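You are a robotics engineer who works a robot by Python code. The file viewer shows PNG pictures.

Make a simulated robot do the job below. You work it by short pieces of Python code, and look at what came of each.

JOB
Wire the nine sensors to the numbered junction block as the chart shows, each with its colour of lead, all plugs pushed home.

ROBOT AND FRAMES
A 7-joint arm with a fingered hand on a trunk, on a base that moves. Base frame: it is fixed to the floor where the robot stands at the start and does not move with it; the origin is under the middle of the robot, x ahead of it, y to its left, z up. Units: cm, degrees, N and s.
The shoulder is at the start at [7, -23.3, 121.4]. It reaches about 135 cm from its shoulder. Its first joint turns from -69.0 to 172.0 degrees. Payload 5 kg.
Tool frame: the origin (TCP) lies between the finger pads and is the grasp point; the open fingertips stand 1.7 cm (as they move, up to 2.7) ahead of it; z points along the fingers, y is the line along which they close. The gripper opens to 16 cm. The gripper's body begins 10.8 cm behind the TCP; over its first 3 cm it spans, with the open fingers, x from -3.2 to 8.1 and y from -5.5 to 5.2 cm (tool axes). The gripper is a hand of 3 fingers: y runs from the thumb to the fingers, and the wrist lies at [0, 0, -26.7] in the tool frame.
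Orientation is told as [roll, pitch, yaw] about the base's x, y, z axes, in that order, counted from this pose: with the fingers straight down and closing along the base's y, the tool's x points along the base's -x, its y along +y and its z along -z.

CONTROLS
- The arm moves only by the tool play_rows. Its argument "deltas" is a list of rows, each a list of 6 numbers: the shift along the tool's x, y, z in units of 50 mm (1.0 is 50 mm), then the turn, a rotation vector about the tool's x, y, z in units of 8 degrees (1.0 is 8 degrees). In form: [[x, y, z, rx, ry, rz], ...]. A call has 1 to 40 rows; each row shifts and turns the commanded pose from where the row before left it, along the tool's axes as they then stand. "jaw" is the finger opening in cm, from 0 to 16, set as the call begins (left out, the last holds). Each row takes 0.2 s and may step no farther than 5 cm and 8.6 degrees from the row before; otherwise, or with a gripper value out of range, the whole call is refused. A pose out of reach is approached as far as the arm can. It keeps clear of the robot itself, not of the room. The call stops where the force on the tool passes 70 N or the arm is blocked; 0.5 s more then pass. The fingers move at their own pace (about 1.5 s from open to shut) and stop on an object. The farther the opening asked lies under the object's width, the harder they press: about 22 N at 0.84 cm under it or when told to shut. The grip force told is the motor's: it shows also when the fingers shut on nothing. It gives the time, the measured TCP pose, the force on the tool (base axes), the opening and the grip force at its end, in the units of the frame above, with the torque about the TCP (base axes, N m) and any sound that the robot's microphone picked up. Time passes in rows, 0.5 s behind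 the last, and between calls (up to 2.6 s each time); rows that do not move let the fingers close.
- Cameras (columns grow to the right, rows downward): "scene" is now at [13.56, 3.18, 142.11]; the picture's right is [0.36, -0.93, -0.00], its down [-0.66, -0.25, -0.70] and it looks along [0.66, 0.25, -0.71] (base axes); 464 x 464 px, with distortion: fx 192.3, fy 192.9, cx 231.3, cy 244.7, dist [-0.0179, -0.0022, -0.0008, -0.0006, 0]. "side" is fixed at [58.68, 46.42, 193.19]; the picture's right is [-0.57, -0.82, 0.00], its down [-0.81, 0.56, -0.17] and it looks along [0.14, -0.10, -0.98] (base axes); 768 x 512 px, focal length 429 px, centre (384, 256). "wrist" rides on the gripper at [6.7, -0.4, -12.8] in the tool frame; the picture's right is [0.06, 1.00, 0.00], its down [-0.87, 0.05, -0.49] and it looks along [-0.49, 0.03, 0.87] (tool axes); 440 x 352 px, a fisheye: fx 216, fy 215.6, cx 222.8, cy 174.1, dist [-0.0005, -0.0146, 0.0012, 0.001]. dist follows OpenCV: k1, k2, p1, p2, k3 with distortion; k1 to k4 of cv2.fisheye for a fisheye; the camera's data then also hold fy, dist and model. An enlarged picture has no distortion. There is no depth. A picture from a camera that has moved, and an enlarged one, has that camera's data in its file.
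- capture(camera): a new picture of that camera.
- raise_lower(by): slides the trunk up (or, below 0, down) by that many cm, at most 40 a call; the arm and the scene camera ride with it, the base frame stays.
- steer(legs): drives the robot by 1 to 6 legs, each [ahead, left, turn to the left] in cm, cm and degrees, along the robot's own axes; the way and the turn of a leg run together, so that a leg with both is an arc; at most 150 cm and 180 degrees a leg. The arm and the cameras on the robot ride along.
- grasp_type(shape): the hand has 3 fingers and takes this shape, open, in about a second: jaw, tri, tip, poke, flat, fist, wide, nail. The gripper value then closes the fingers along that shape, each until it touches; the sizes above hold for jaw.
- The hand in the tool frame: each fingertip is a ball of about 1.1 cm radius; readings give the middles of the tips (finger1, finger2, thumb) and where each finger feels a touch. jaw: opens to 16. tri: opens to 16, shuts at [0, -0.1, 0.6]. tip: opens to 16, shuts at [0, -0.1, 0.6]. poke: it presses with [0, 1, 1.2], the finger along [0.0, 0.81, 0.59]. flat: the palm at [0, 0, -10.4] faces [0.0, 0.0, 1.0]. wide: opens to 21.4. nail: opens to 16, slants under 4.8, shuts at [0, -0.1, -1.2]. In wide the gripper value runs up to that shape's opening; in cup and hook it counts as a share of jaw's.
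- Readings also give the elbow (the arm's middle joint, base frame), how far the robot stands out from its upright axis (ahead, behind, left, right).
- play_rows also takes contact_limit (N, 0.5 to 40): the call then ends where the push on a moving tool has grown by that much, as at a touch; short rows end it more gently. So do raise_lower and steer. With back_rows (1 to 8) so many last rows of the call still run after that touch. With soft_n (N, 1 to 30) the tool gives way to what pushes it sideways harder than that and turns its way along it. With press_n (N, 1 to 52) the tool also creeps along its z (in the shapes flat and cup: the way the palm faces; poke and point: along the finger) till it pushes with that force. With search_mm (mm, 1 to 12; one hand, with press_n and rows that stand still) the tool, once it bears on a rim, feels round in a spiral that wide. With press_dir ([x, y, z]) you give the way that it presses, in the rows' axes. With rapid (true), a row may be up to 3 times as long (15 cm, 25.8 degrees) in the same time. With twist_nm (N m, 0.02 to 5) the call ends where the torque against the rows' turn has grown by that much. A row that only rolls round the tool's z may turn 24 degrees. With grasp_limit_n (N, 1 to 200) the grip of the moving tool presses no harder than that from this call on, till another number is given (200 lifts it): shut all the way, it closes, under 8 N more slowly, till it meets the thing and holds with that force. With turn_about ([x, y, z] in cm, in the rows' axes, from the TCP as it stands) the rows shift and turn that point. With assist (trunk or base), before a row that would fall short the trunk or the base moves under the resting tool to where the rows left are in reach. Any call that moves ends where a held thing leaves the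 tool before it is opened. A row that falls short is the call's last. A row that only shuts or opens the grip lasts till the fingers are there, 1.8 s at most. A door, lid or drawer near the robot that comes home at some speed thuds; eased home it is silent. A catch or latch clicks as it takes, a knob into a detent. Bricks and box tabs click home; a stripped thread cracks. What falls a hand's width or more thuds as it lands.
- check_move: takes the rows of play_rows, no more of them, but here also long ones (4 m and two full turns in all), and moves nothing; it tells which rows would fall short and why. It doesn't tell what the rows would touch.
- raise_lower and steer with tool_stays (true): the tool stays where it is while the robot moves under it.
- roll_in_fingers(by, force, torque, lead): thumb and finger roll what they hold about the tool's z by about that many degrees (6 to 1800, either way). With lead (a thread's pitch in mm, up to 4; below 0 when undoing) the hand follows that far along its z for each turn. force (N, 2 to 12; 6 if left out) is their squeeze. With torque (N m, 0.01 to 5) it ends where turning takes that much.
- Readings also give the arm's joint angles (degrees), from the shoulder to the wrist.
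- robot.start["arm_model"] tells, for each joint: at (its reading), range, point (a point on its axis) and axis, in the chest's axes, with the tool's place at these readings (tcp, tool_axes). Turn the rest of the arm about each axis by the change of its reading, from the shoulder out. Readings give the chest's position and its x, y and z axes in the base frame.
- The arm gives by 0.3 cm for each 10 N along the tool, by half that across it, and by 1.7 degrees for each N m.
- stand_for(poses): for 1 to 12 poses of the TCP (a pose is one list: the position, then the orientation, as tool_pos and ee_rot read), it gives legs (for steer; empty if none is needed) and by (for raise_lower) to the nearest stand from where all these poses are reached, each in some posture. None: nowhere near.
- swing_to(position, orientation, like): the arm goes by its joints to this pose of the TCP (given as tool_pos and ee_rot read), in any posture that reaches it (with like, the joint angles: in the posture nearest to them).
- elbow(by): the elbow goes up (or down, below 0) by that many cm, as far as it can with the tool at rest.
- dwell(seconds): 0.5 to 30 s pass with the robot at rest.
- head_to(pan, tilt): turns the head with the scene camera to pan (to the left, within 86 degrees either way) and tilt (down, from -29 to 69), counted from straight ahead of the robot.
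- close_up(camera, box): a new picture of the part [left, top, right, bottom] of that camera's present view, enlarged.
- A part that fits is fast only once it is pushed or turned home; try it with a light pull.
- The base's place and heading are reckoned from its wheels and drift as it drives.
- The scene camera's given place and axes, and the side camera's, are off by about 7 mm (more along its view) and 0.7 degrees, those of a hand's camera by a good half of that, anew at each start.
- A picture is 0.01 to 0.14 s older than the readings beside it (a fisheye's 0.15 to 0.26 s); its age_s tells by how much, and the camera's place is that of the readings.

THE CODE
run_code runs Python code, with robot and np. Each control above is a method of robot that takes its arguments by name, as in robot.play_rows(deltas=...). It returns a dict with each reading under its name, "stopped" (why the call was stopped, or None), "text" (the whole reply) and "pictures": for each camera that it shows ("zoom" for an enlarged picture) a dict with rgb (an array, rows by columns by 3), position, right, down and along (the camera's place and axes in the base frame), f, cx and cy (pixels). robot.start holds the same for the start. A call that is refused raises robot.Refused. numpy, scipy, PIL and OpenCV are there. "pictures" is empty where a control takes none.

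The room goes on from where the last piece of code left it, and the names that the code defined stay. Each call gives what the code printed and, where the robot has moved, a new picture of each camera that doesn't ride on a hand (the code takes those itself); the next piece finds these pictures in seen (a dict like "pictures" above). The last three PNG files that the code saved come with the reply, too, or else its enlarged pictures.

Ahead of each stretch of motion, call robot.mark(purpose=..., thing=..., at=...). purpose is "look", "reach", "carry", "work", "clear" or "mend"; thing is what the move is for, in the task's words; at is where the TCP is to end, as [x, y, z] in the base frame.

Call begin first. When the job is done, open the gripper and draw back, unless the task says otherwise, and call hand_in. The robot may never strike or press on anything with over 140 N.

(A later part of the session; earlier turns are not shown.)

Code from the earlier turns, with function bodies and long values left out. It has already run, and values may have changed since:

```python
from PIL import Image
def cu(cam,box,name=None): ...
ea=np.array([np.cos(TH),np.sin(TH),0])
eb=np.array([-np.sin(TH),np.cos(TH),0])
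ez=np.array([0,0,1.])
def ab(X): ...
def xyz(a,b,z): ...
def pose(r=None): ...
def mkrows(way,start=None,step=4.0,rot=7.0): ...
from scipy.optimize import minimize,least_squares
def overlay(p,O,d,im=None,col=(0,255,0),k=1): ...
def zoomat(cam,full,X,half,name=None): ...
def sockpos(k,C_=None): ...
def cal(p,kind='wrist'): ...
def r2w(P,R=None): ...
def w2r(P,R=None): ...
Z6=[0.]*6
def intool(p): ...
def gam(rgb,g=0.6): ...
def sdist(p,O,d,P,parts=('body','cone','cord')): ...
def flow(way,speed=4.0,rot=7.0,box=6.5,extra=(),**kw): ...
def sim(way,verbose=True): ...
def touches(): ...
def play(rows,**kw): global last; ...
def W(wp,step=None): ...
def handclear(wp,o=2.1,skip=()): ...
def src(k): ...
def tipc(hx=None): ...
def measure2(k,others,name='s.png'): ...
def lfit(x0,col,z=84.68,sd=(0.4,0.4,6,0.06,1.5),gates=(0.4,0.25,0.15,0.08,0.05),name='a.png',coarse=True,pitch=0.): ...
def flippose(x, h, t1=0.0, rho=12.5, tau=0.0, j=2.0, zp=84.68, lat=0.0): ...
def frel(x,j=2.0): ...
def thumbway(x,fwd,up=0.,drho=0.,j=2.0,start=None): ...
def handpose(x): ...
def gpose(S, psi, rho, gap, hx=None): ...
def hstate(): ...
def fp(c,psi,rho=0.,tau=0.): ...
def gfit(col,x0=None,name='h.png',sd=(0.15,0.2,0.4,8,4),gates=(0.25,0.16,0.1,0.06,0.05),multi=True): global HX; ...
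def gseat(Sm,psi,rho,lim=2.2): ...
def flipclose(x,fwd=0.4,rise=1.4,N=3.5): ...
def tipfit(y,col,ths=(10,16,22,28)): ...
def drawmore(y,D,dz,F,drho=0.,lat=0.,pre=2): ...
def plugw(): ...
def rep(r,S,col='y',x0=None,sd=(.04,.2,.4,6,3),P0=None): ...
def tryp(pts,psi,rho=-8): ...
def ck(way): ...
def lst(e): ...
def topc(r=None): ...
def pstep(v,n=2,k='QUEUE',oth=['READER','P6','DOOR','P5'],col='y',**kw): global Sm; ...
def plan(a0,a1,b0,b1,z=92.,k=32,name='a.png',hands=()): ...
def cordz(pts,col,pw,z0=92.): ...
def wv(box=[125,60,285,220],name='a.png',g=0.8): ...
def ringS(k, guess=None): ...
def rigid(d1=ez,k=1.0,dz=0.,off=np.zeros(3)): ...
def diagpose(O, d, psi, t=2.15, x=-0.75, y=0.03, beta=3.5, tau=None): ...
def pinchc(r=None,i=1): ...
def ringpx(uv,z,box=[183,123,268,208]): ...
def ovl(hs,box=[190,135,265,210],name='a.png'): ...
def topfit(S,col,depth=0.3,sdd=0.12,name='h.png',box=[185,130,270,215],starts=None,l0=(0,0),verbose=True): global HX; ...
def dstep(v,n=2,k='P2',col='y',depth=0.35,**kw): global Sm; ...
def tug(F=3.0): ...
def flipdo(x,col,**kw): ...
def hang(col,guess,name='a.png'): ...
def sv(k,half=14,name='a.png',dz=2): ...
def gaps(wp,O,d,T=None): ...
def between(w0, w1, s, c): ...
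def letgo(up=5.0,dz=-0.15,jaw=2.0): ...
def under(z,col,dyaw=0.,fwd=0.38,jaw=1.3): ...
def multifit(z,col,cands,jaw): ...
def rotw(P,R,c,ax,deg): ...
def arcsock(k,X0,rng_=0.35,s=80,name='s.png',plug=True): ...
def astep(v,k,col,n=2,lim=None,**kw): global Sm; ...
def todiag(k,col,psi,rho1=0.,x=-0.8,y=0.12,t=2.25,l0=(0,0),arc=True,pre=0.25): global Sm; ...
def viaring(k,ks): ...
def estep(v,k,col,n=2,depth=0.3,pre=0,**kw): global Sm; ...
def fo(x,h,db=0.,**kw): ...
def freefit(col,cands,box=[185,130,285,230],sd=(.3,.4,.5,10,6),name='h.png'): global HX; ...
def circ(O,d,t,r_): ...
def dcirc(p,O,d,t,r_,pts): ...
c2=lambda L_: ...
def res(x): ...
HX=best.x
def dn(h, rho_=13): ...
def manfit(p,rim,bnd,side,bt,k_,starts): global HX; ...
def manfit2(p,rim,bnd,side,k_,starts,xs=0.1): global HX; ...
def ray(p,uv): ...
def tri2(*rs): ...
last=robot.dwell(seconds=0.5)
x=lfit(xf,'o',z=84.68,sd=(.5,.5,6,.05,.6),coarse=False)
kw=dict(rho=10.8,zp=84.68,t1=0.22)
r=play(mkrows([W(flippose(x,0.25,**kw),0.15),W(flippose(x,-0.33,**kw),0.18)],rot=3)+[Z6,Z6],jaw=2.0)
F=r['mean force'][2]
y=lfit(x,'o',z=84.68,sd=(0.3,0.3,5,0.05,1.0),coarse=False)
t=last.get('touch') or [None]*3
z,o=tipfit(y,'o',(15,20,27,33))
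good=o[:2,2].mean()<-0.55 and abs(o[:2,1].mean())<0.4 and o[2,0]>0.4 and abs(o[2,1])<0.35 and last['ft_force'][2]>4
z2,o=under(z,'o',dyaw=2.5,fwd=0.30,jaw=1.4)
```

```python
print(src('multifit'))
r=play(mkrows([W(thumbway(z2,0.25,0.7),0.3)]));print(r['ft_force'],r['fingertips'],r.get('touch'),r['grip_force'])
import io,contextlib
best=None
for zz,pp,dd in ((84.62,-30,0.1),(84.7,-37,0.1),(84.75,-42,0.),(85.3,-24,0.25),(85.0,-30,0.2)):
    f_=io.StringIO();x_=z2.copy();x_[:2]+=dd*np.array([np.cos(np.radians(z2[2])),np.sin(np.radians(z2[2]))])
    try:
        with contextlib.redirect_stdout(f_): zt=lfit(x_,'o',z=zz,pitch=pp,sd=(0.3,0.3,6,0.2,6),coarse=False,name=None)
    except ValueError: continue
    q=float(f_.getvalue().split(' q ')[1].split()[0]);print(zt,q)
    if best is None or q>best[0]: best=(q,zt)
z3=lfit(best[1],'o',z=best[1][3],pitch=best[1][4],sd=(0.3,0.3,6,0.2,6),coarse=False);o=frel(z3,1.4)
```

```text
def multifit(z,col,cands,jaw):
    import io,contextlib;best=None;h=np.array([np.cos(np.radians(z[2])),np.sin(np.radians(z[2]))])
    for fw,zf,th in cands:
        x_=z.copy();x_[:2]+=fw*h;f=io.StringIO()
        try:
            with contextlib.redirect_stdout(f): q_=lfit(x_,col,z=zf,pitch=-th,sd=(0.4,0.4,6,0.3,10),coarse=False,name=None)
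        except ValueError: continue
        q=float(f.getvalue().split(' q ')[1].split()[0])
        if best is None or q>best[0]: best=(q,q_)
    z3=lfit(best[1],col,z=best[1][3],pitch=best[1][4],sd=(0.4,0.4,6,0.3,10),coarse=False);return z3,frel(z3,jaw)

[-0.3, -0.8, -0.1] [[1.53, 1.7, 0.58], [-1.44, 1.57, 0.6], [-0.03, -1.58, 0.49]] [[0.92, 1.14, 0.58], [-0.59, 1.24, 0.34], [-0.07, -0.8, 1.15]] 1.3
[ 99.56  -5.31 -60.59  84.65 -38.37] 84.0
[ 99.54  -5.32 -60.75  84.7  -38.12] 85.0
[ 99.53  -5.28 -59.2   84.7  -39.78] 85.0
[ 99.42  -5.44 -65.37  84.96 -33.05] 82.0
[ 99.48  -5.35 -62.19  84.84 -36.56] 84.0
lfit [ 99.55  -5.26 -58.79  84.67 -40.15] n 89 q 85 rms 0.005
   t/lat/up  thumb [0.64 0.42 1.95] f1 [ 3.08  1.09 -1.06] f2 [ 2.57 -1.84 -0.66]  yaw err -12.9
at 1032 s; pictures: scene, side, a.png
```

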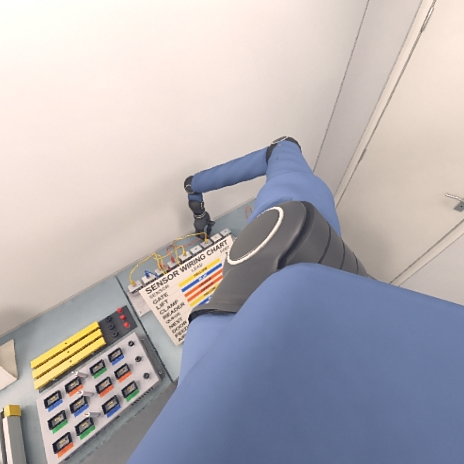

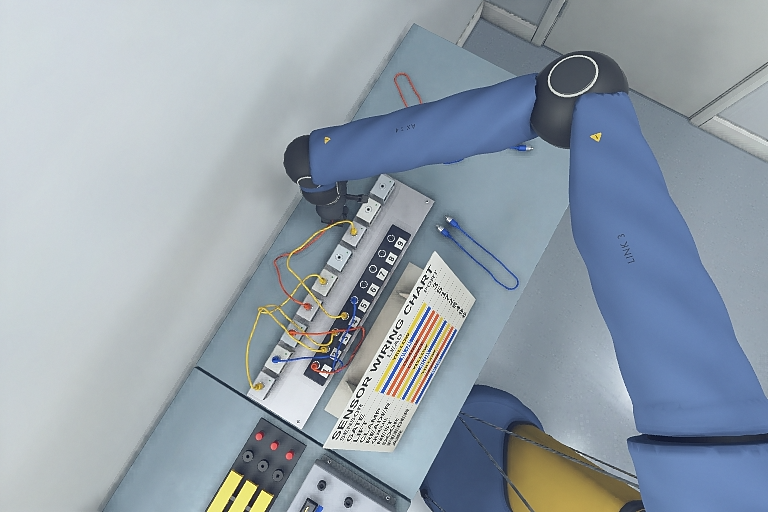

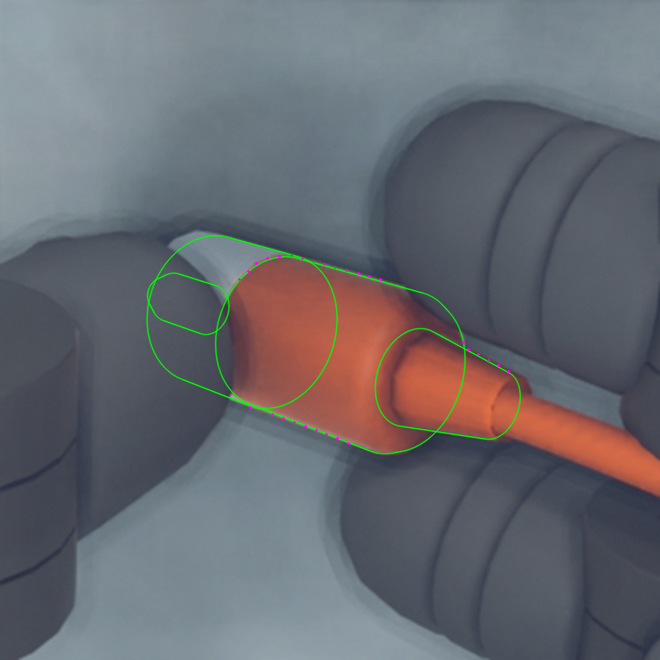

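```python
z3h=z3.copy();z3h[2]=-70
flipclose(z3h,fwd=.25,rise=1);gfit('o',x0=[0,0.2,2.1,27,0],sd=(.15,.25,.5,10,5))
```

```text
shut None [1.11 0.25 0.  ] 1.1 3.3 [[1.46, 1.49, 0.53], [-1.45, 1.5, 0.62], [-0.09, -1.49, 0.33]] [[0.69, 1.13, 0.64], [-0.68, 1.06, 0.54], [-0.19, -0.67, 1.12]]
gfit [  0.07   0.64   2.39  35.71 -10.68] pin end [-0.48 -1.07  2.99] n 107 q 99 rms 0.007 sd [0.02 0.07 0.11 1.75 0.87] t of pads [3.19 2.59 1.35] gaps [-0.19  0.13  0.13]
at 1034 s; pictures: scene, side, h.png
```

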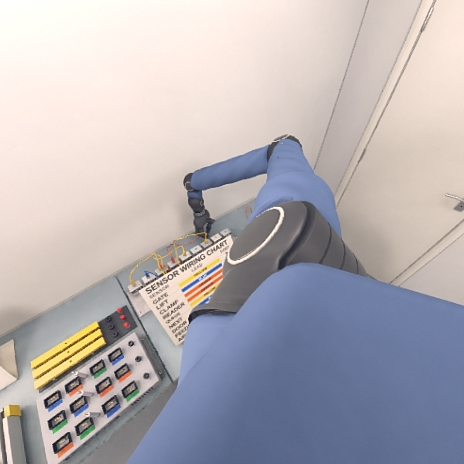

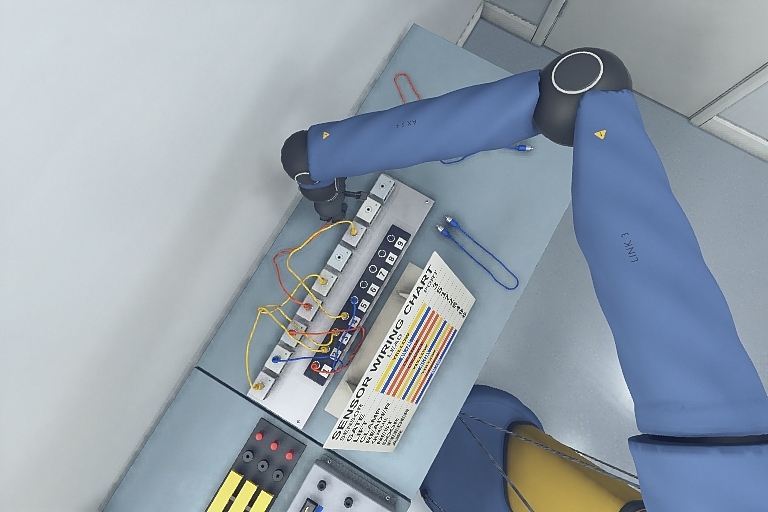

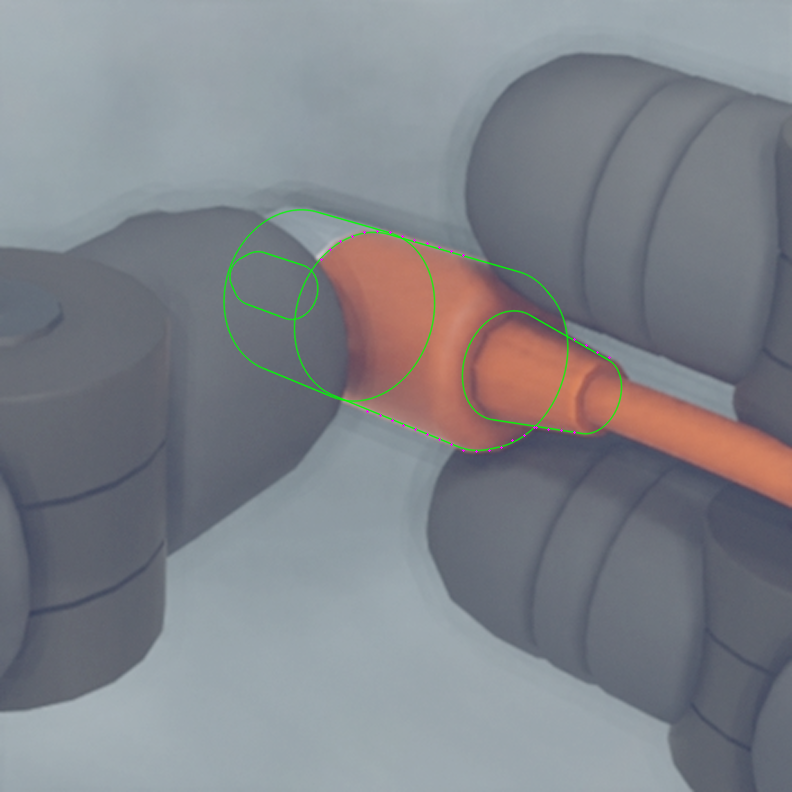

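```python
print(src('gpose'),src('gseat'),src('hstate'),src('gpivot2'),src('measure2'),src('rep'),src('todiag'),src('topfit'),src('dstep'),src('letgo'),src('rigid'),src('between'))
robot.mark(purpose='carry',thing="READER lead's orange plug to port 7",at=[float(v) for v in w2r(sockpos('P7')+2.5*ez,np.eye(3))[0]])
P,R=r2w(*pose());print(ab(P))
r=play(mkrows([W((P+1.5*ez+xyz(0.5,-0.8,0)-xyz(0,0,0),R),0.45)]));print(r['opening'],r['grip_force'],r['fingertips'],r.get('touch'),r['ft_force'])
gfit('o',x0=[0,0.3,2.2,30,-3],sd=(.15,.25,.5,10,5))
```

```text
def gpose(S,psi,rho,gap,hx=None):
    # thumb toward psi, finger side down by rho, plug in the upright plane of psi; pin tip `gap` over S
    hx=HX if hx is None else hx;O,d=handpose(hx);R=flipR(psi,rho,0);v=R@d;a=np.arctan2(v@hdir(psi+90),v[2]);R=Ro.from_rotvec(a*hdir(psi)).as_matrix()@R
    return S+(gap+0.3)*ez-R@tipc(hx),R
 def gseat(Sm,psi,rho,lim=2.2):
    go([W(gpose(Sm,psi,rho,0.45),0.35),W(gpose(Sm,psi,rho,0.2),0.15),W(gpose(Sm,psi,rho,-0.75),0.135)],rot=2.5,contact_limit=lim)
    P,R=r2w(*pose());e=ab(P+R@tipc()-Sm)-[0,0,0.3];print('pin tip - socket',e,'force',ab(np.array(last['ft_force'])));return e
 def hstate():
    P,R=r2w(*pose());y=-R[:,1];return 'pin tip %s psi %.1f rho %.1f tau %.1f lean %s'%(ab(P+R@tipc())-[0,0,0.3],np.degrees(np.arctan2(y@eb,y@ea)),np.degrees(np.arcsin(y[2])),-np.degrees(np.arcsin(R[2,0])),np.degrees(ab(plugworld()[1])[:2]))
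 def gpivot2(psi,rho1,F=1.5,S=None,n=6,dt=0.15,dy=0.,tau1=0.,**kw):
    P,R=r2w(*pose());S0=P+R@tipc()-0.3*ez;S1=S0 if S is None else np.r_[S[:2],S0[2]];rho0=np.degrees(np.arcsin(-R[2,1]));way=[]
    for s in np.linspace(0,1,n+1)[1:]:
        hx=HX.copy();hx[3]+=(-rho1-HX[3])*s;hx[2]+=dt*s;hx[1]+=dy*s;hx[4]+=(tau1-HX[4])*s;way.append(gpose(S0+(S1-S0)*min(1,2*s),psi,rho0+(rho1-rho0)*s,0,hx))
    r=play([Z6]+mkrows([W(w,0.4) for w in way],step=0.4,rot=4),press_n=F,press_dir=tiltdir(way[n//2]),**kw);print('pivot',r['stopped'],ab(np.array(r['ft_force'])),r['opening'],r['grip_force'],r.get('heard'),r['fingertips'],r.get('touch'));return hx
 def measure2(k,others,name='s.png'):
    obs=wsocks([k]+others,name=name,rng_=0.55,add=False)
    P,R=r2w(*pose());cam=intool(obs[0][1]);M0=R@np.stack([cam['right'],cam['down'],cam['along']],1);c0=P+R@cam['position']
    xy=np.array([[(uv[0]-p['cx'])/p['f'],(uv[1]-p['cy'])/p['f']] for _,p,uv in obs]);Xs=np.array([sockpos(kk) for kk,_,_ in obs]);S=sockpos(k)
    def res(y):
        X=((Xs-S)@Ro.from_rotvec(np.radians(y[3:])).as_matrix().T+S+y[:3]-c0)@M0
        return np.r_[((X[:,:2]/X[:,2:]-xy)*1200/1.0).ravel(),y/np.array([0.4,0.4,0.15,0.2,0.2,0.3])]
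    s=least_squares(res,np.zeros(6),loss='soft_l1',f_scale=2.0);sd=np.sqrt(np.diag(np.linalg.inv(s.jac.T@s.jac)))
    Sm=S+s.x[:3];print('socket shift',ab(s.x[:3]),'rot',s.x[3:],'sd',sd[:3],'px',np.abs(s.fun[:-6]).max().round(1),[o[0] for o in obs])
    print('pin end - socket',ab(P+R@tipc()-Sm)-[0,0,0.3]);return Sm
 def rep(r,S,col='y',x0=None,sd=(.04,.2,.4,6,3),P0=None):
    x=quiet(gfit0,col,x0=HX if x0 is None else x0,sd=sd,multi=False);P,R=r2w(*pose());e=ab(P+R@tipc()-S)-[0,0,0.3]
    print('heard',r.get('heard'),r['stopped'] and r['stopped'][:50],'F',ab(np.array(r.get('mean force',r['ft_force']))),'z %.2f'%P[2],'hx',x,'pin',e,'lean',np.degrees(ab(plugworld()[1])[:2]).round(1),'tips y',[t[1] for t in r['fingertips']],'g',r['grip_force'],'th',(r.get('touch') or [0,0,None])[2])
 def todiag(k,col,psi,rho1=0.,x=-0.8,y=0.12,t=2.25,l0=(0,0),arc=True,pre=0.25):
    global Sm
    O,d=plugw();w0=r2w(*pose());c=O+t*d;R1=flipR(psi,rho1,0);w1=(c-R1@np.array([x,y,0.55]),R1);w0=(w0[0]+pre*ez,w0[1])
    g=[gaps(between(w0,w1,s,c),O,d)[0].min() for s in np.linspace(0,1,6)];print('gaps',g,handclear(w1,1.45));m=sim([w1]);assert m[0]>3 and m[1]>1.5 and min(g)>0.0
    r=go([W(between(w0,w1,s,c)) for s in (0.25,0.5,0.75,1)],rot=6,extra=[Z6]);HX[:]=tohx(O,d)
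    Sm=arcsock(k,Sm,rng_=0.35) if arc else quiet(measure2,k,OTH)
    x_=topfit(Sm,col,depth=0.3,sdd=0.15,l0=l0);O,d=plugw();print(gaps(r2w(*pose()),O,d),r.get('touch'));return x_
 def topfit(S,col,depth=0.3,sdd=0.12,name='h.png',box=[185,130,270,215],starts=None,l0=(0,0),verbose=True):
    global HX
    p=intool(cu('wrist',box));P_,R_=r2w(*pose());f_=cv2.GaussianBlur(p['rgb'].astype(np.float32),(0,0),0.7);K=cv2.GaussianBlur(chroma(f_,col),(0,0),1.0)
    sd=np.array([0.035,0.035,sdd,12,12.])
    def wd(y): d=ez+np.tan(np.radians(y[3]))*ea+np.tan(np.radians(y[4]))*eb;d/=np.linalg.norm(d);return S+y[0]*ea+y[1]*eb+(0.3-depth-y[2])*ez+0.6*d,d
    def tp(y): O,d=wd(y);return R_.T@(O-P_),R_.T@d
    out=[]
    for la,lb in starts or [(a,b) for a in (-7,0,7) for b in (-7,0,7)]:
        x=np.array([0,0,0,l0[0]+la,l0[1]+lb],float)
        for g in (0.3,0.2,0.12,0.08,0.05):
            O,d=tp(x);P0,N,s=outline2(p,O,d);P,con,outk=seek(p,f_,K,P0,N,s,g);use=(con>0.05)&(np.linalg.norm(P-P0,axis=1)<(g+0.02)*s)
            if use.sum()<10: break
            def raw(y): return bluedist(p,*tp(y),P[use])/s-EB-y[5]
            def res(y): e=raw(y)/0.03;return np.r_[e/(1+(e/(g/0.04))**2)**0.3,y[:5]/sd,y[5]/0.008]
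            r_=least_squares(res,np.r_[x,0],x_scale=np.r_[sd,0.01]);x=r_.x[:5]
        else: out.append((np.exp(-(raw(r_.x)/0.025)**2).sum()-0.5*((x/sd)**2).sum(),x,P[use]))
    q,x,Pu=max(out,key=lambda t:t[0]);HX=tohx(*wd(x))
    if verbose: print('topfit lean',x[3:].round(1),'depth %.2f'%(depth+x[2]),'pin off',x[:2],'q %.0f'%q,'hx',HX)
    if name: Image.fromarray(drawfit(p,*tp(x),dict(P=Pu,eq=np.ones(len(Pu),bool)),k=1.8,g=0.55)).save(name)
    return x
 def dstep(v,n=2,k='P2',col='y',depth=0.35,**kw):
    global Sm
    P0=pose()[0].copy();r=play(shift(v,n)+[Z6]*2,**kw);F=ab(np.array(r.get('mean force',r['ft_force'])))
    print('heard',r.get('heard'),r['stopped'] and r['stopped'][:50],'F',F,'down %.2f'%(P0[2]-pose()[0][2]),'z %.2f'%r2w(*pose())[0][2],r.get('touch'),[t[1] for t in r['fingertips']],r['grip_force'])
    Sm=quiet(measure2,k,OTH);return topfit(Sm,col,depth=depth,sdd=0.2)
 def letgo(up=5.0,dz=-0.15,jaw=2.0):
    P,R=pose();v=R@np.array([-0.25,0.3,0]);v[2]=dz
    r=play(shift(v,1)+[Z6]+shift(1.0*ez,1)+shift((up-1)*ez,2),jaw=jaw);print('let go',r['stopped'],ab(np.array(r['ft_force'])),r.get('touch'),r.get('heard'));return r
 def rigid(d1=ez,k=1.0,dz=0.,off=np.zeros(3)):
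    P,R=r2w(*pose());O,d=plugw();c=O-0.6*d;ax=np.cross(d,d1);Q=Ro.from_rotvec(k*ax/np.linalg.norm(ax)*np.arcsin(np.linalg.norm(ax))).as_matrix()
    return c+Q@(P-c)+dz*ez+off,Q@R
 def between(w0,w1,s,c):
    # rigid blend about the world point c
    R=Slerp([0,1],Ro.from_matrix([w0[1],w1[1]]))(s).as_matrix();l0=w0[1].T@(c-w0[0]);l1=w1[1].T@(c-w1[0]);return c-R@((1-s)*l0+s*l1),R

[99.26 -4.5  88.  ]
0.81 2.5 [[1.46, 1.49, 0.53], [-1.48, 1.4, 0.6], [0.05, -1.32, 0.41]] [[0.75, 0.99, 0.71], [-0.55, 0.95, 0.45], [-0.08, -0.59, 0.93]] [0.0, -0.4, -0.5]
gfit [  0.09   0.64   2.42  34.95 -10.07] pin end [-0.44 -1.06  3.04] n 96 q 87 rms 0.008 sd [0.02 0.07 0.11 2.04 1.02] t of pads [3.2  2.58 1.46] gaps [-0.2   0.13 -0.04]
at 1035 s; pictures: scene, side, h.png
```

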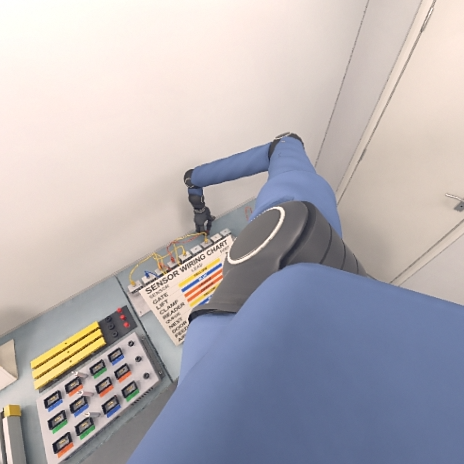

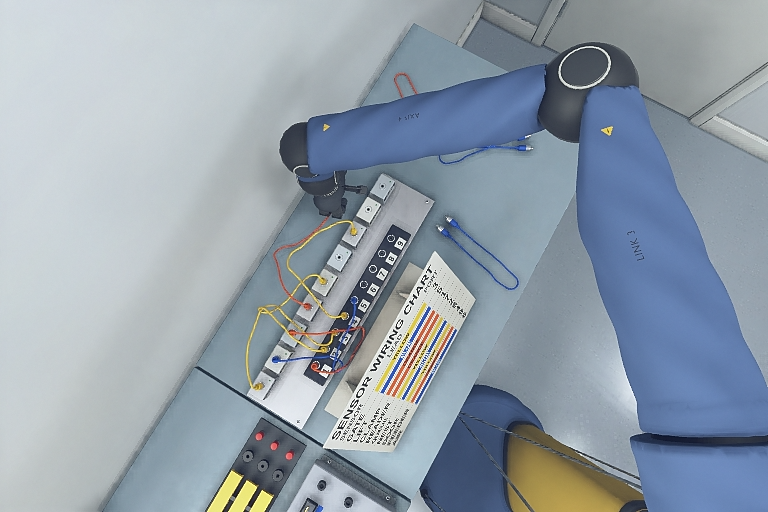

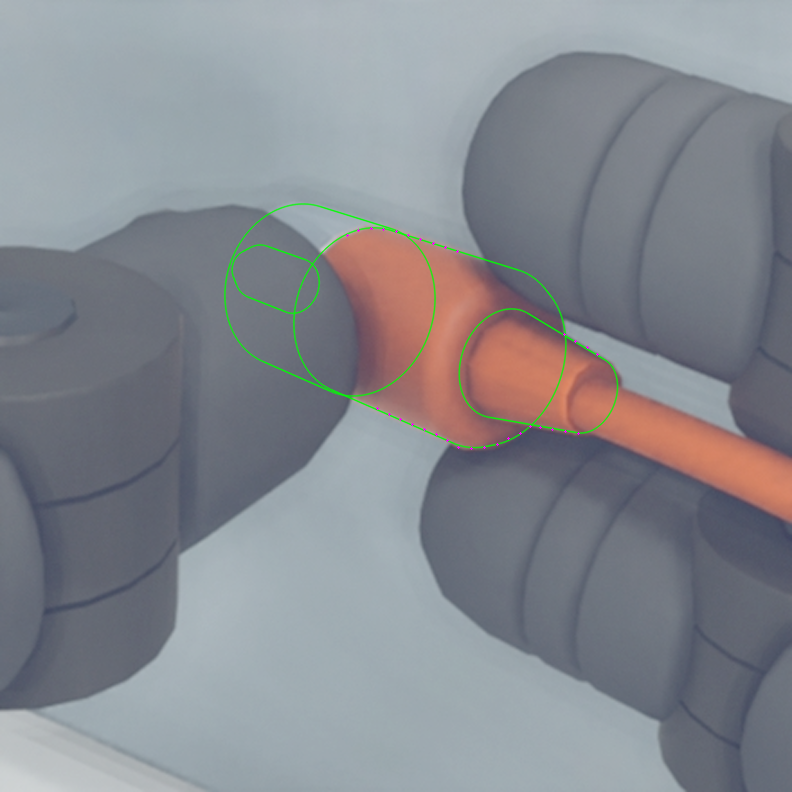

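```python
S=sockpos('P7');OTH=['P6','P8','P9','NEST','FEEDER']
P,R=r2w(*pose())
for psi in (-100,-110,-120,-135):
  for rho in (-25,-33):
    wf=gpose(S,psi,rho,1.5);ws=gpose(S,psi,rho,-0.3)
    pre=[fp((101.5,-7,96),-80,8),fp((102,-2,102),-88,0),fp((99.5,8,103.5),(psi-88)/2,rho/3),fp((93,12,102.5),psi,2*rho/3),gpose(S,psi,rho,6.5),wf,ws]
    print(psi,rho,np.round(sim(pre,False),1),handclear(ws,1.45))
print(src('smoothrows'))
```

```text
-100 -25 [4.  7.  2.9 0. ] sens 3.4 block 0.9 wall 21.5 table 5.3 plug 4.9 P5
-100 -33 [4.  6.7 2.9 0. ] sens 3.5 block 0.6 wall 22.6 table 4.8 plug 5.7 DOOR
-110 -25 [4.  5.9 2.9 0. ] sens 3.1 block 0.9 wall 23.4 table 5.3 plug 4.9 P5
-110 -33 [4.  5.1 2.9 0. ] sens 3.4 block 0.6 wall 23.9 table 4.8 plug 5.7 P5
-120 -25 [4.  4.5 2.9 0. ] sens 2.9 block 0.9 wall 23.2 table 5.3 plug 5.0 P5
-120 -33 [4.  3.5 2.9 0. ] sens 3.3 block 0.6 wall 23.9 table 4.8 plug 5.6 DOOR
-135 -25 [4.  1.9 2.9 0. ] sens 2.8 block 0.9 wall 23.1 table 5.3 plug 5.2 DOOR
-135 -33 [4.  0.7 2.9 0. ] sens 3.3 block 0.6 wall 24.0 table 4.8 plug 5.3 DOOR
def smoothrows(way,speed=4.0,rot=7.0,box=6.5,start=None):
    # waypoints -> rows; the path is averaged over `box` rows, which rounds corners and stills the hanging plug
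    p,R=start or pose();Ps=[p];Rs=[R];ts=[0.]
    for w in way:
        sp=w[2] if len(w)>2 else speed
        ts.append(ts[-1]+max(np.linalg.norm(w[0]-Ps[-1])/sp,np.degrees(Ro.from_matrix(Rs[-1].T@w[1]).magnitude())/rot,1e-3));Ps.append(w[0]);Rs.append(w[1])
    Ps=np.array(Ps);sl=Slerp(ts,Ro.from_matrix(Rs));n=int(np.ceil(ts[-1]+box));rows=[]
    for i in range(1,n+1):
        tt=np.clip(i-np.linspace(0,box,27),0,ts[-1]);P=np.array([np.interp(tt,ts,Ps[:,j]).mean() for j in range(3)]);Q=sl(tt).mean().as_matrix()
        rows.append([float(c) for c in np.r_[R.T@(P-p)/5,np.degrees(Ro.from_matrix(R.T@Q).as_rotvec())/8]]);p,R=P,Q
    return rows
at 1035 s; pictures: none, as the robot has not moved
```

```python
psi,rho=-112,-29
way=[fp((101.5,-7,96),-80,8),fp((102,-2,102),-88,0),fp((99.5,8,103),-100,-10),fp((92,11,102),psi,-20),gpose(S+1.0*eb+1.0*ea,psi,rho,7),gpose(S,psi,rho,1.6)]
print(sim(way))
r=flow([W(w) for w in way[:-1]]+[W(way[-1],1.6)],speed=2.4,rot=5,box=3)
gfit('o',sd=(.1,.25,.5,10,5));Sm=measure2('P7',OTH);print(hstate())
p=robot.capture(camera='wrist')['pictures']['wrist'];Image.fromarray(gam(p['rgb'],0.7)).resize((880,704),Image.LANCZOS).save('b.png')
```

```text
[102.  -7.  97.] [ 45.  83. -62.  86. -76. -12.  19.] m 8 chart 22.8 wall 3.7
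    [102.  -2. 103.] [ 48.  83. -58.  88. -80.  -5.  28.] m 4 chart 24.6 wall 2.9
    [ 99.   8. 104.] [ 46.  85. -57.  97. -72.   1.  48.] m 6 chart 22.3 wall 4.2
    [ 92.  11. 102.] [ 38.  95. -62. 112. -48.   3.  66.] m 24 chart 13.4 wall 11.6
    [84.  7. 98.] [ 32. 101. -74. 111. -27.  18.  64.] m 32 chart 6.1 wall 18.3
    [83.  6. 92.] [ 30.  98. -78. 108. -23.  17.  62.] m 35 chart 5.5 wall 23.4
(3.9629615360212327, 5.538592151728947, 2.9084044283795265, 0.021526158068437457)
rows 25
t 1040.7 stopped: None
  tool_pos [72.9, 38.99, 92.65] | ee_rot [28.9, 9.7, 3.1] | ft_force [0.0, -0.5, -0.9] | torque [0.0, -0.01, 0.02] | opening 0.78 | grip_force 2.9 | fingertips [[1.51, 1.39, 0.58], [-1.49, 1.2, 0.62], [0.05, -1.32, 0.41]] | joint angles [30.4, 99.1, -77.8, 108.6, -22.6, 16.9, 61.7] | elbow [61.42, -1.09, 156.47]
  * touch [[0.69, 0.86, 0.69], [-0.62, 0.91, 0.55], [-0.07, -0.47, 0.98]]
  * joints allow a turn about the tool's z of [110.0, -230.0]
   pinch ab [83.37  5.62 92.02] psi 128.1 tilt 22.9 roll 18.8 elbow ab [ 55. -26. 156.] chart 5.1 wall 24.3
gfit [  0.07   0.68   2.63  33.26 -10.71] pin end [-0.53 -1.06  3.25] n 93 q 89 rms 0.005 sd [0.02 0.07 0.11 1.93 0.93] t of pads [3.29 2.6  1.7 ] gaps [-0.15  0.03  0.02]
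   P7 off [-0.14  0.08] q 0.39
   P6 off [-0.15  0.04] q 0.60
   P8 off [-0.16  0.13] q 0.14
   P9 off [-0.6  -0.21] q 0.05
   NEST off [-0.27  0.04] q 0.23
   FEEDER off [ 0.53 -0.21] q 0.12
socket shift [-0.21  0.11 -0.15] rot [-0.04  0.03  0.19] sd [0.02 0.03 0.05] px 0.5 ['P7', 'P6', 'NEST']
pin end - socket [ 0.19 -0.08  1.71]
pin tip [82.92  6.31 88.95] psi -117.1 rho -28.4 tau -9.7 lean [0.62 4.36]
at 1041 s; pictures: scene, side, h.png, s.png, b.png
```

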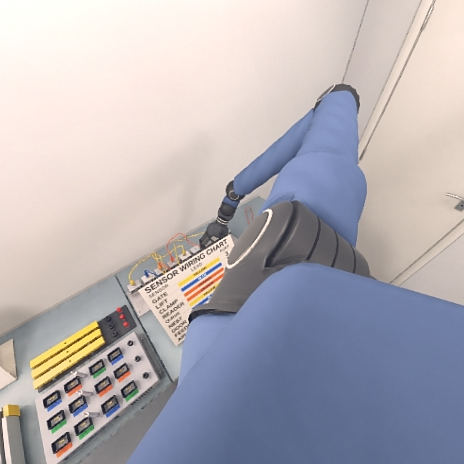

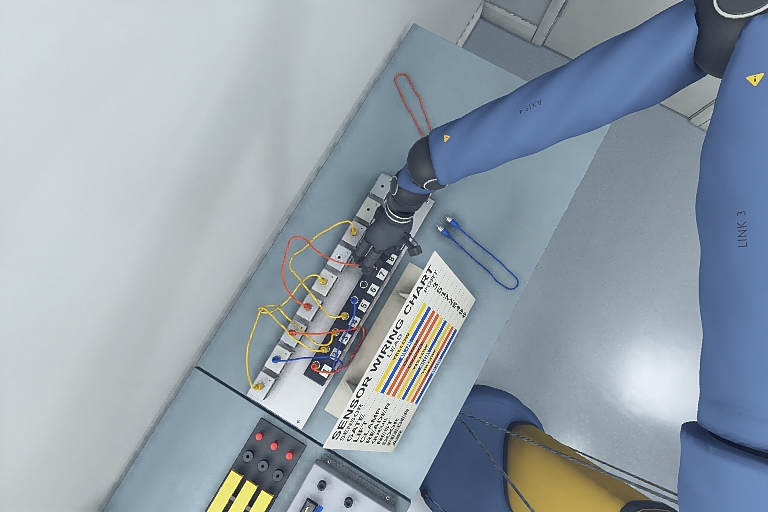

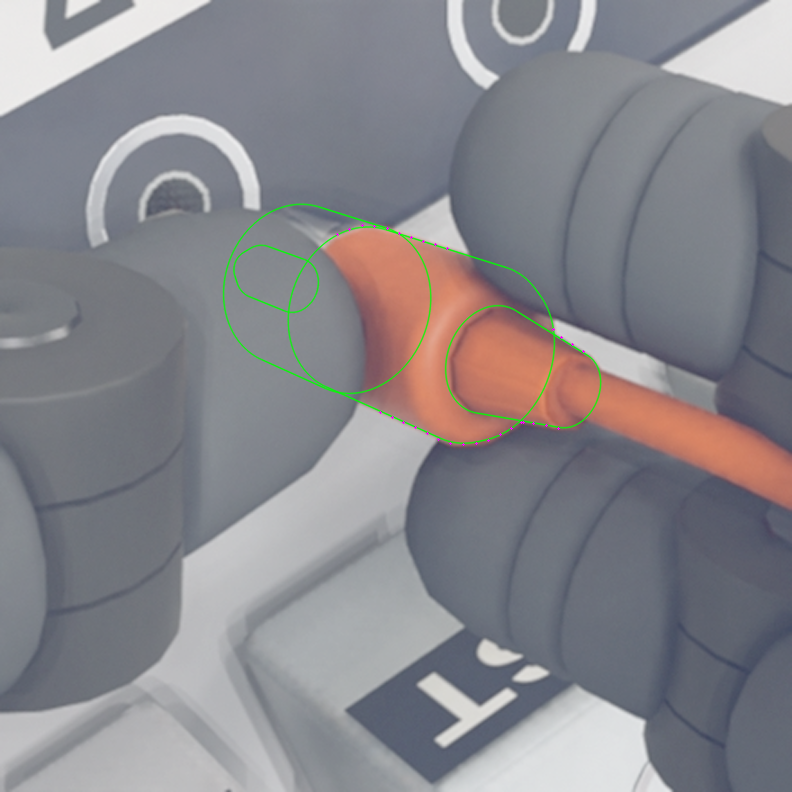

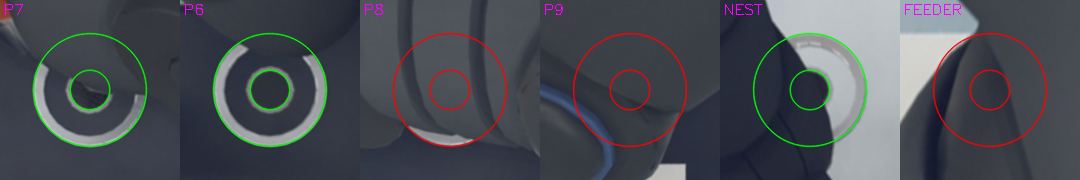

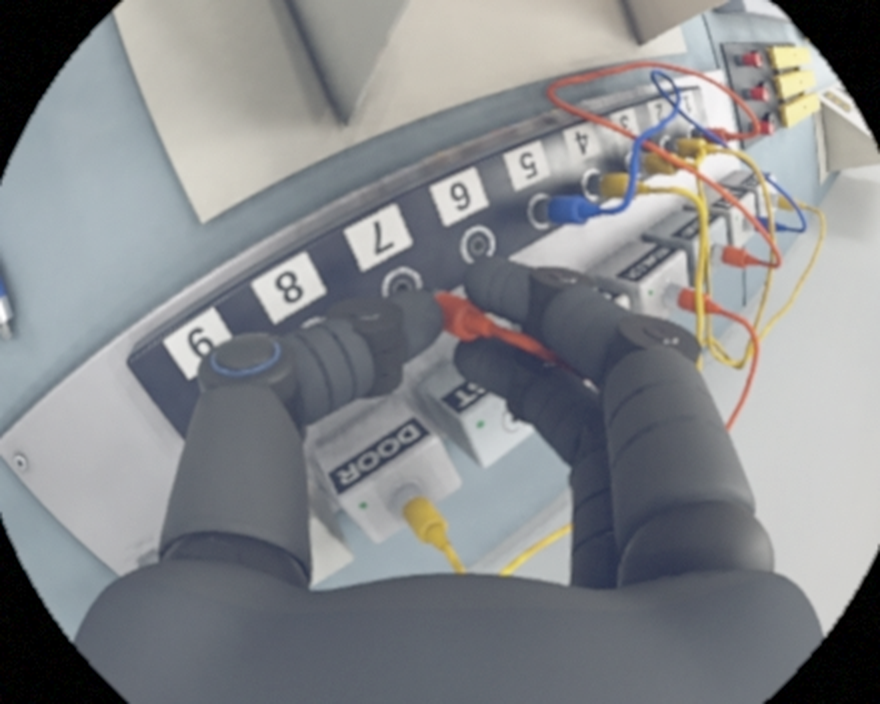

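```python
O,d=plugw()
pd0=robot.capture(camera='side')['pictures']['side'];pds=cal(zoomat('side',pd0,sockpos('P7')+2*ez,22),'side')
Image.fromarray(overlay(dict(pds,rgb=gam(pds['rgb'],0.6)),O,d,k=1.5)).save('a.png')
pc0=robot.capture(camera='scene')['pictures']['scene'];pcs=cal(zoomat('scene',pc0,sockpos('P7')+3*ez,10),'scene')
Image.fromarray(overlay(dict(pcs,rgb=gam(pcs['rgb'],0.6)),O,d,k=2)).save('b.png')
p=intool(cu('wrist',[200,130,260,190]));Image.fromarray(gam(p['rgb'],0.55)).resize((880,880),Image.LANCZOS).save('c.png')
```

```text
at 1041 s; pictures: a.png, b.png, c.png
```

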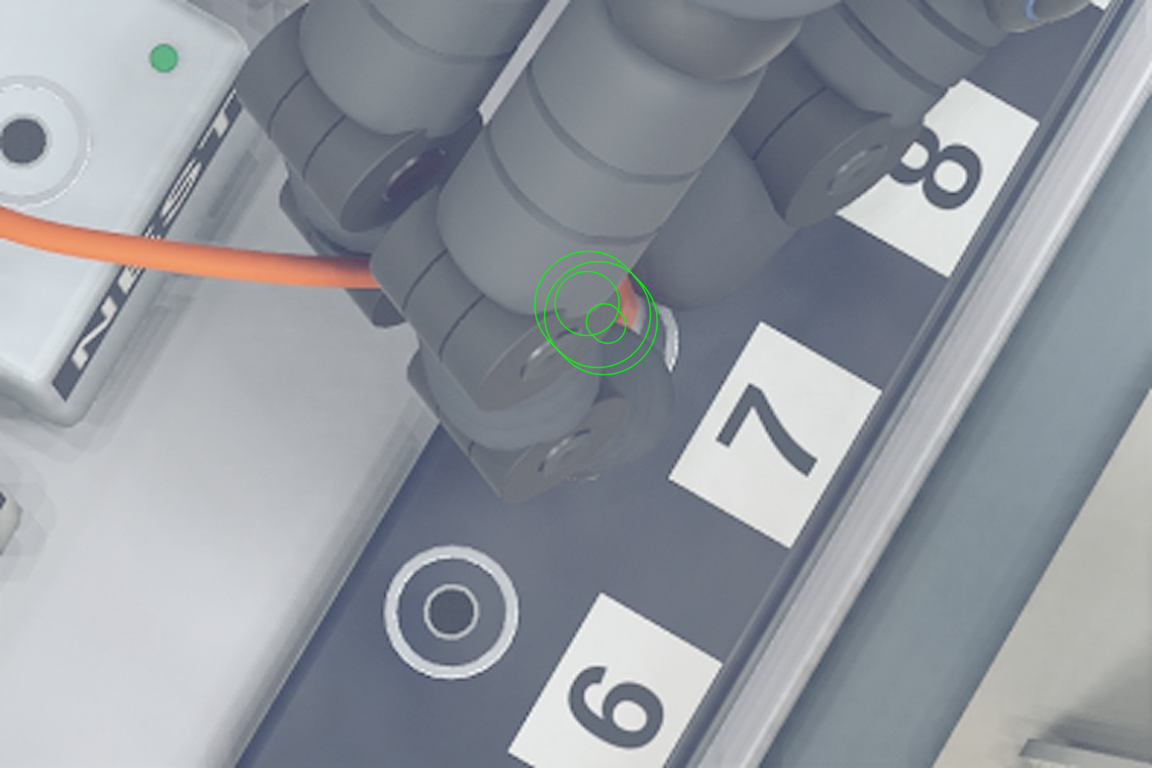

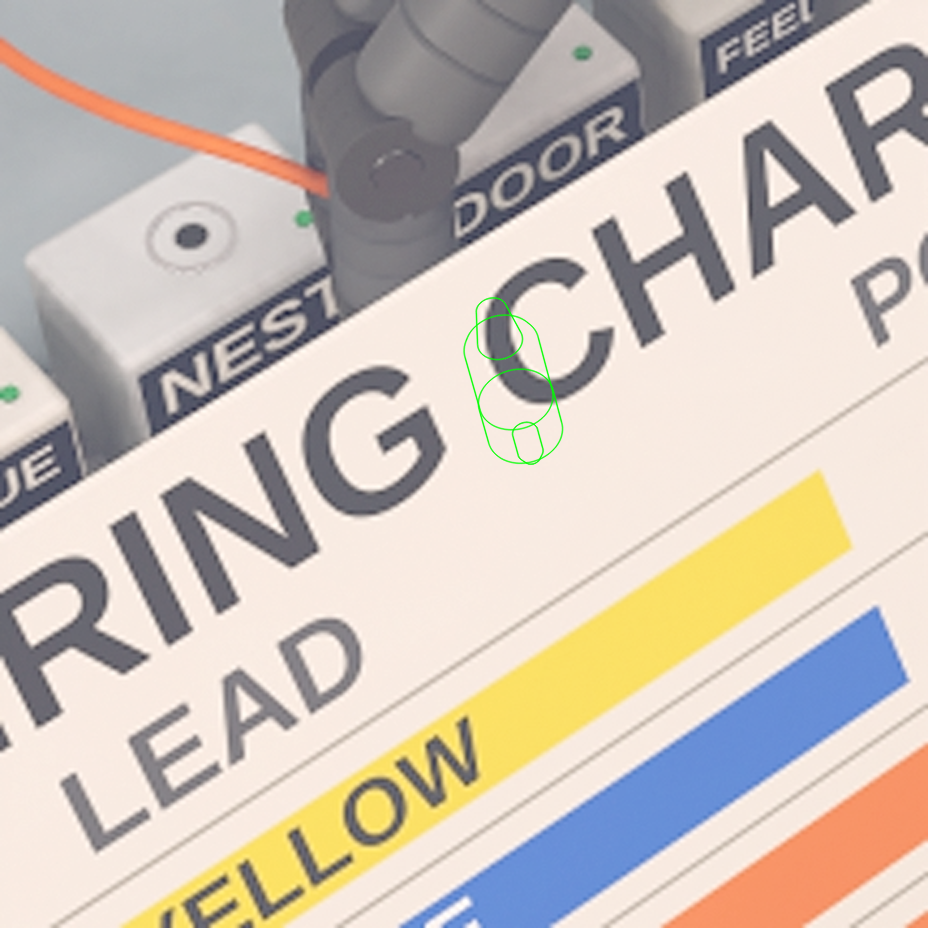

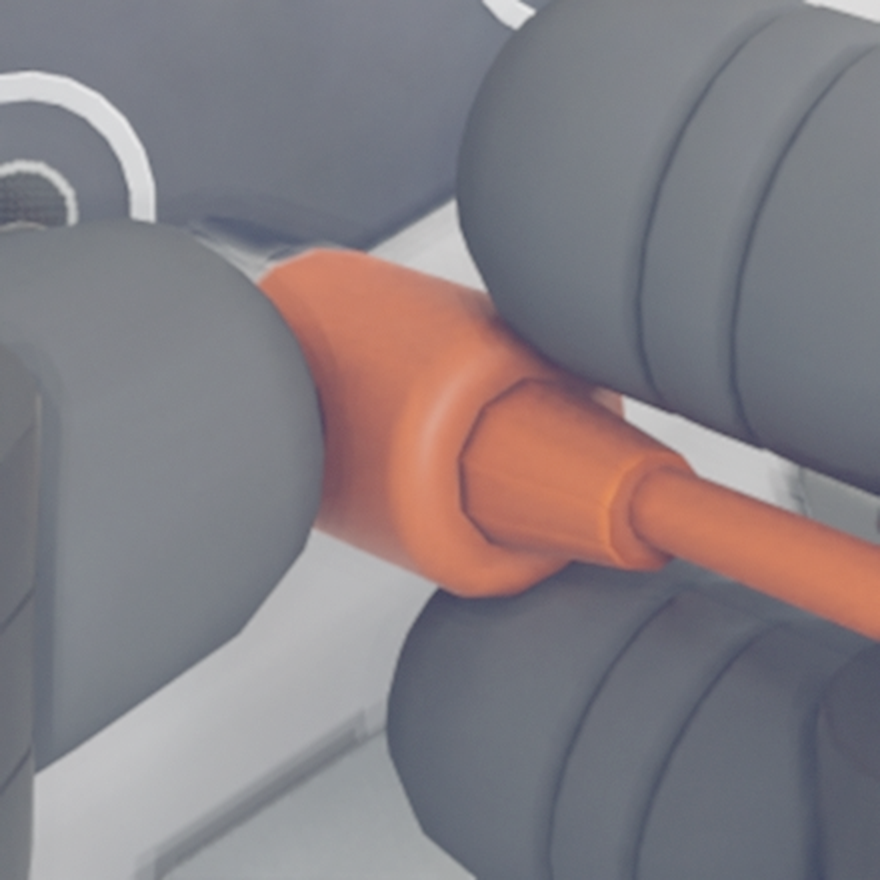

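```python
print(p['rgb'].shape)
def manfit3(p,k_,circs,side,x0,sd=(.06,.3,.6,10,10),name='h.png'):
    global HX
    c2=lambda L_:(np.array(L_,float)+.5)/k_-.5
    x0=np.array(x0,float);sd=np.array(sd,float)
    def res(x):
        O,d=handpose(x);D=sdist(p,O,d,c2(side),('body','sleeve')).min(0)
        return np.r_[np.concatenate([dcirc(p,O,d,t,r_,c2(pts)) for t,r_,pts in circs]),D,(x-x0)/sd]
    best=min((least_squares(res,x0+np.array(dx),x_scale=[.1,.1,.1,3,3]) for dx in ([0,0,0,0,0],[0,0,-.3,0,5],[0,0,.2,5,0],[0,0,0,-5,0])),key=lambda s:s.cost);HX=best.x;O,d=handpose(HX)
    print('manfit3',HX,'cost %.1f'%best.cost,'pin end',tipc(),'t of pads',(np.array(last['fingertips'])-O)@d,'sd',np.sqrt(np.diag(np.linalg.pinv(best.jac.T@best.jac))))
    Image.fromarray(overlay(dict(p,rgb=gam(p['rgb'],0.6)),O,d,k=2)).save(name);return HX
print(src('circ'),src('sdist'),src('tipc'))
HX0=HX.copy()
manfit3(p,2,[(3.0,0.435,[(530,378),(482,406),(461,455),(465,514),(500,548)]),(4.0,0.29,[(658,452),(625,470),(610,510),(618,555),(640,571)]),(1.1,0.73,[(262,281),(285,262),(325,248)])],[(350,252),(420,274),(480,292),(320,528),(380,558),(440,588),(205,224),(250,233)],np.r_[0,HX0[1:]])
P,R=r2w(*pose());print(ab(P+R@tipc()-Sm)-[0,0,0.3],hstate())
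```

```text
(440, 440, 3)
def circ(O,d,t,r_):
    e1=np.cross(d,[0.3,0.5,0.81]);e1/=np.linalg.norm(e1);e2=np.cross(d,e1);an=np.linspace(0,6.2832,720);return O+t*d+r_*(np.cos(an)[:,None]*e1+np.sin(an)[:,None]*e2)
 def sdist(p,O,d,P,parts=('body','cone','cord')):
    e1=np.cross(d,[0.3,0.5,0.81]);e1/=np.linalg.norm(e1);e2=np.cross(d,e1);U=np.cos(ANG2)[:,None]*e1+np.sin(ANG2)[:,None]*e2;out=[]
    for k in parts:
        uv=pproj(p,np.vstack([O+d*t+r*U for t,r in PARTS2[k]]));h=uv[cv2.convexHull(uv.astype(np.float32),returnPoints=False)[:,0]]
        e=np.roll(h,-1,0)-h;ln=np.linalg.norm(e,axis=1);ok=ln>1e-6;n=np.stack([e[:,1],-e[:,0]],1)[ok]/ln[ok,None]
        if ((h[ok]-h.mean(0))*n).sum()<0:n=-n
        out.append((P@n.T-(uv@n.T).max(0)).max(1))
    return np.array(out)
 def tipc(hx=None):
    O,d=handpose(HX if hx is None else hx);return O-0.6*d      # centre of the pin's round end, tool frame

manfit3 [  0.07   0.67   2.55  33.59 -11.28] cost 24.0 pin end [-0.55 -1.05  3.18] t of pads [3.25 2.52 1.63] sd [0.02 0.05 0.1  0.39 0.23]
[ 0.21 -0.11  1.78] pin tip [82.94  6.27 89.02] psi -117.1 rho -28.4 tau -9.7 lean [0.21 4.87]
at 1041 s; pictures: h.png
```

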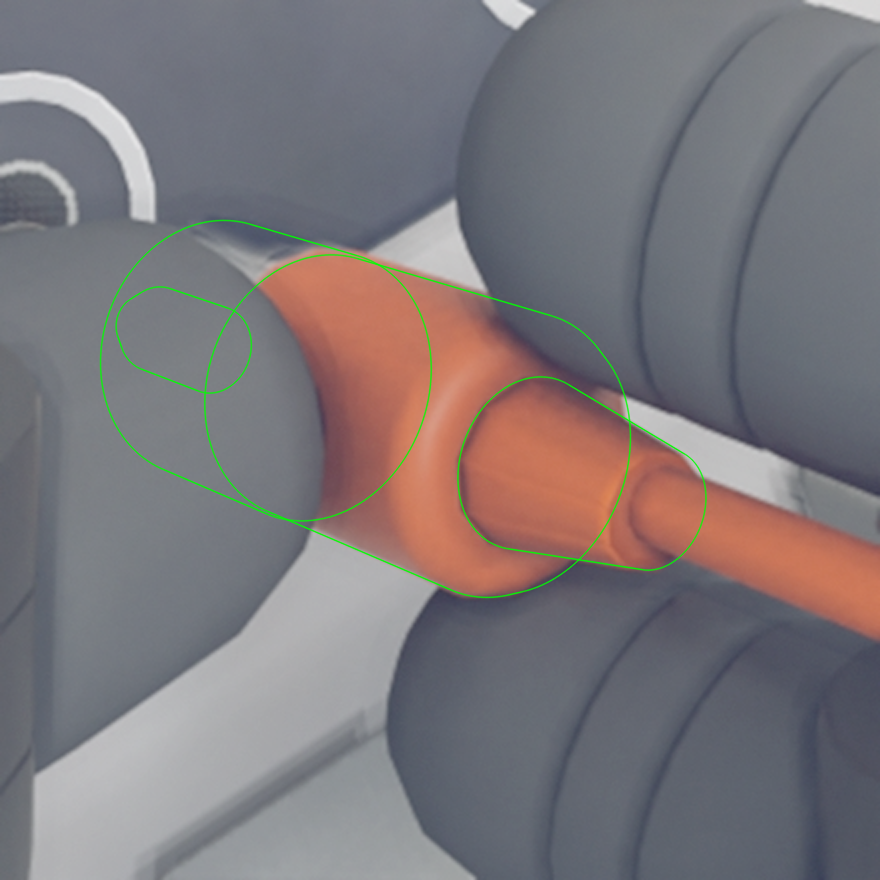

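```python
robot.mark(purpose='work',thing="orange plug into port 7",at=[float(v) for v in w2r(*gpose(Sm,psi,-32,-0.3))[0]])
rho=-32;print(handclear(gpose(Sm,psi,rho,-0.6),0.8))
e=gseat(Sm,psi,rho,lim=3.0)
Sm=measure2('P7',OTH);rep(last,Sm,'o');gfit('o',sd=(.04,.2,.4,6,3),multi=False)
```

```text
sens 3.5 block 0.5 wall 24.0 table 4.7 plug 5.6 DOOR
t 1043.1 stopped: stopped in row 9: the force on the tool changed by as much as was asked; the commanded pose now lies on the row's line, as far along as the tool got
  tool_pos [72.78, 38.81, 90.95] | ee_rot [32.2, 11.5, 2.7] | ft_force [0.4, 1.2, -0.4] | torque [0.01, 0.0, -0.03] | opening 0.68 | grip_force 3.3 | fingertips [[1.51, 1.39, 0.58], [-1.49, 1.2, 0.62], [0.0, -1.27, 0.36]] | joint angles [29.4, 98.0, -80.1, 106.1, -17.6, 20.4, 62.1] | elbow [61.47, -0.72, 155.65]
  * touch [[0.75, 1.0, 0.65], [-0.59, 0.97, 0.58], [-0.05, -0.56, 0.96]]
  * joints allow a turn about the tool's z of [110.0, -230.0]
  * stopped in row 9 the force on the tool changed by as much as was asked; the commanded pose now lies on the row's line, as far along as the tool got
   pinch ab [83.18  5.53 90.31] psi 125.9 tilt 26.7 roll 20.7 elbow ab [ 56. -26. 156.] chart 5.9 wall 24.5
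pin tip - socket [ 0.02 -0.02  0.12] force [ 0.87  0.92 -0.4 ]
   P7 off [0.03 0.3 ] q 0.17
   P6 off [0.06 0.33] q 0.46
   P8 off [-0.   -0.08] q 0.06
   P9 off [-0.6  0.6] q 0.01
   NEST off [0.1 0.3] q 0.19
   FEEDER off [ 0.   -0.52] q 0.02
socket shift [-0.15  0.22  0.01] rot [0.   0.   0.01] sd [0.03 0.12 0.14] px 0.0 ['P6']
pin end - socket [-0.05 -0.13 -0.05]
heard None stopped in row 9: the force on the tool changed by F [ 0.87  0.92 -0.4 ] z 90.95 hx [  0.08   0.71   2.63  31.8  -11.43] pin [ 0.   -0.   -0.09] lean [-0.1 -0.4] tips y [1.39, 1.2, -1.27] g 3.3 th [-0.05, -0.56, 0.96]
gfit [  0.1    0.67   2.55  31.93 -11.42] pin end [-0.53 -0.96  3.22] n 86 q 83 rms 0.005 sd [0.02 0.06 0.09 1.77 0.84] t of pads [3.22 2.49 1.72] gaps [-0.17  0.06  0.01]
at 1043 s; pictures: scene, side, s.png, h.png
```

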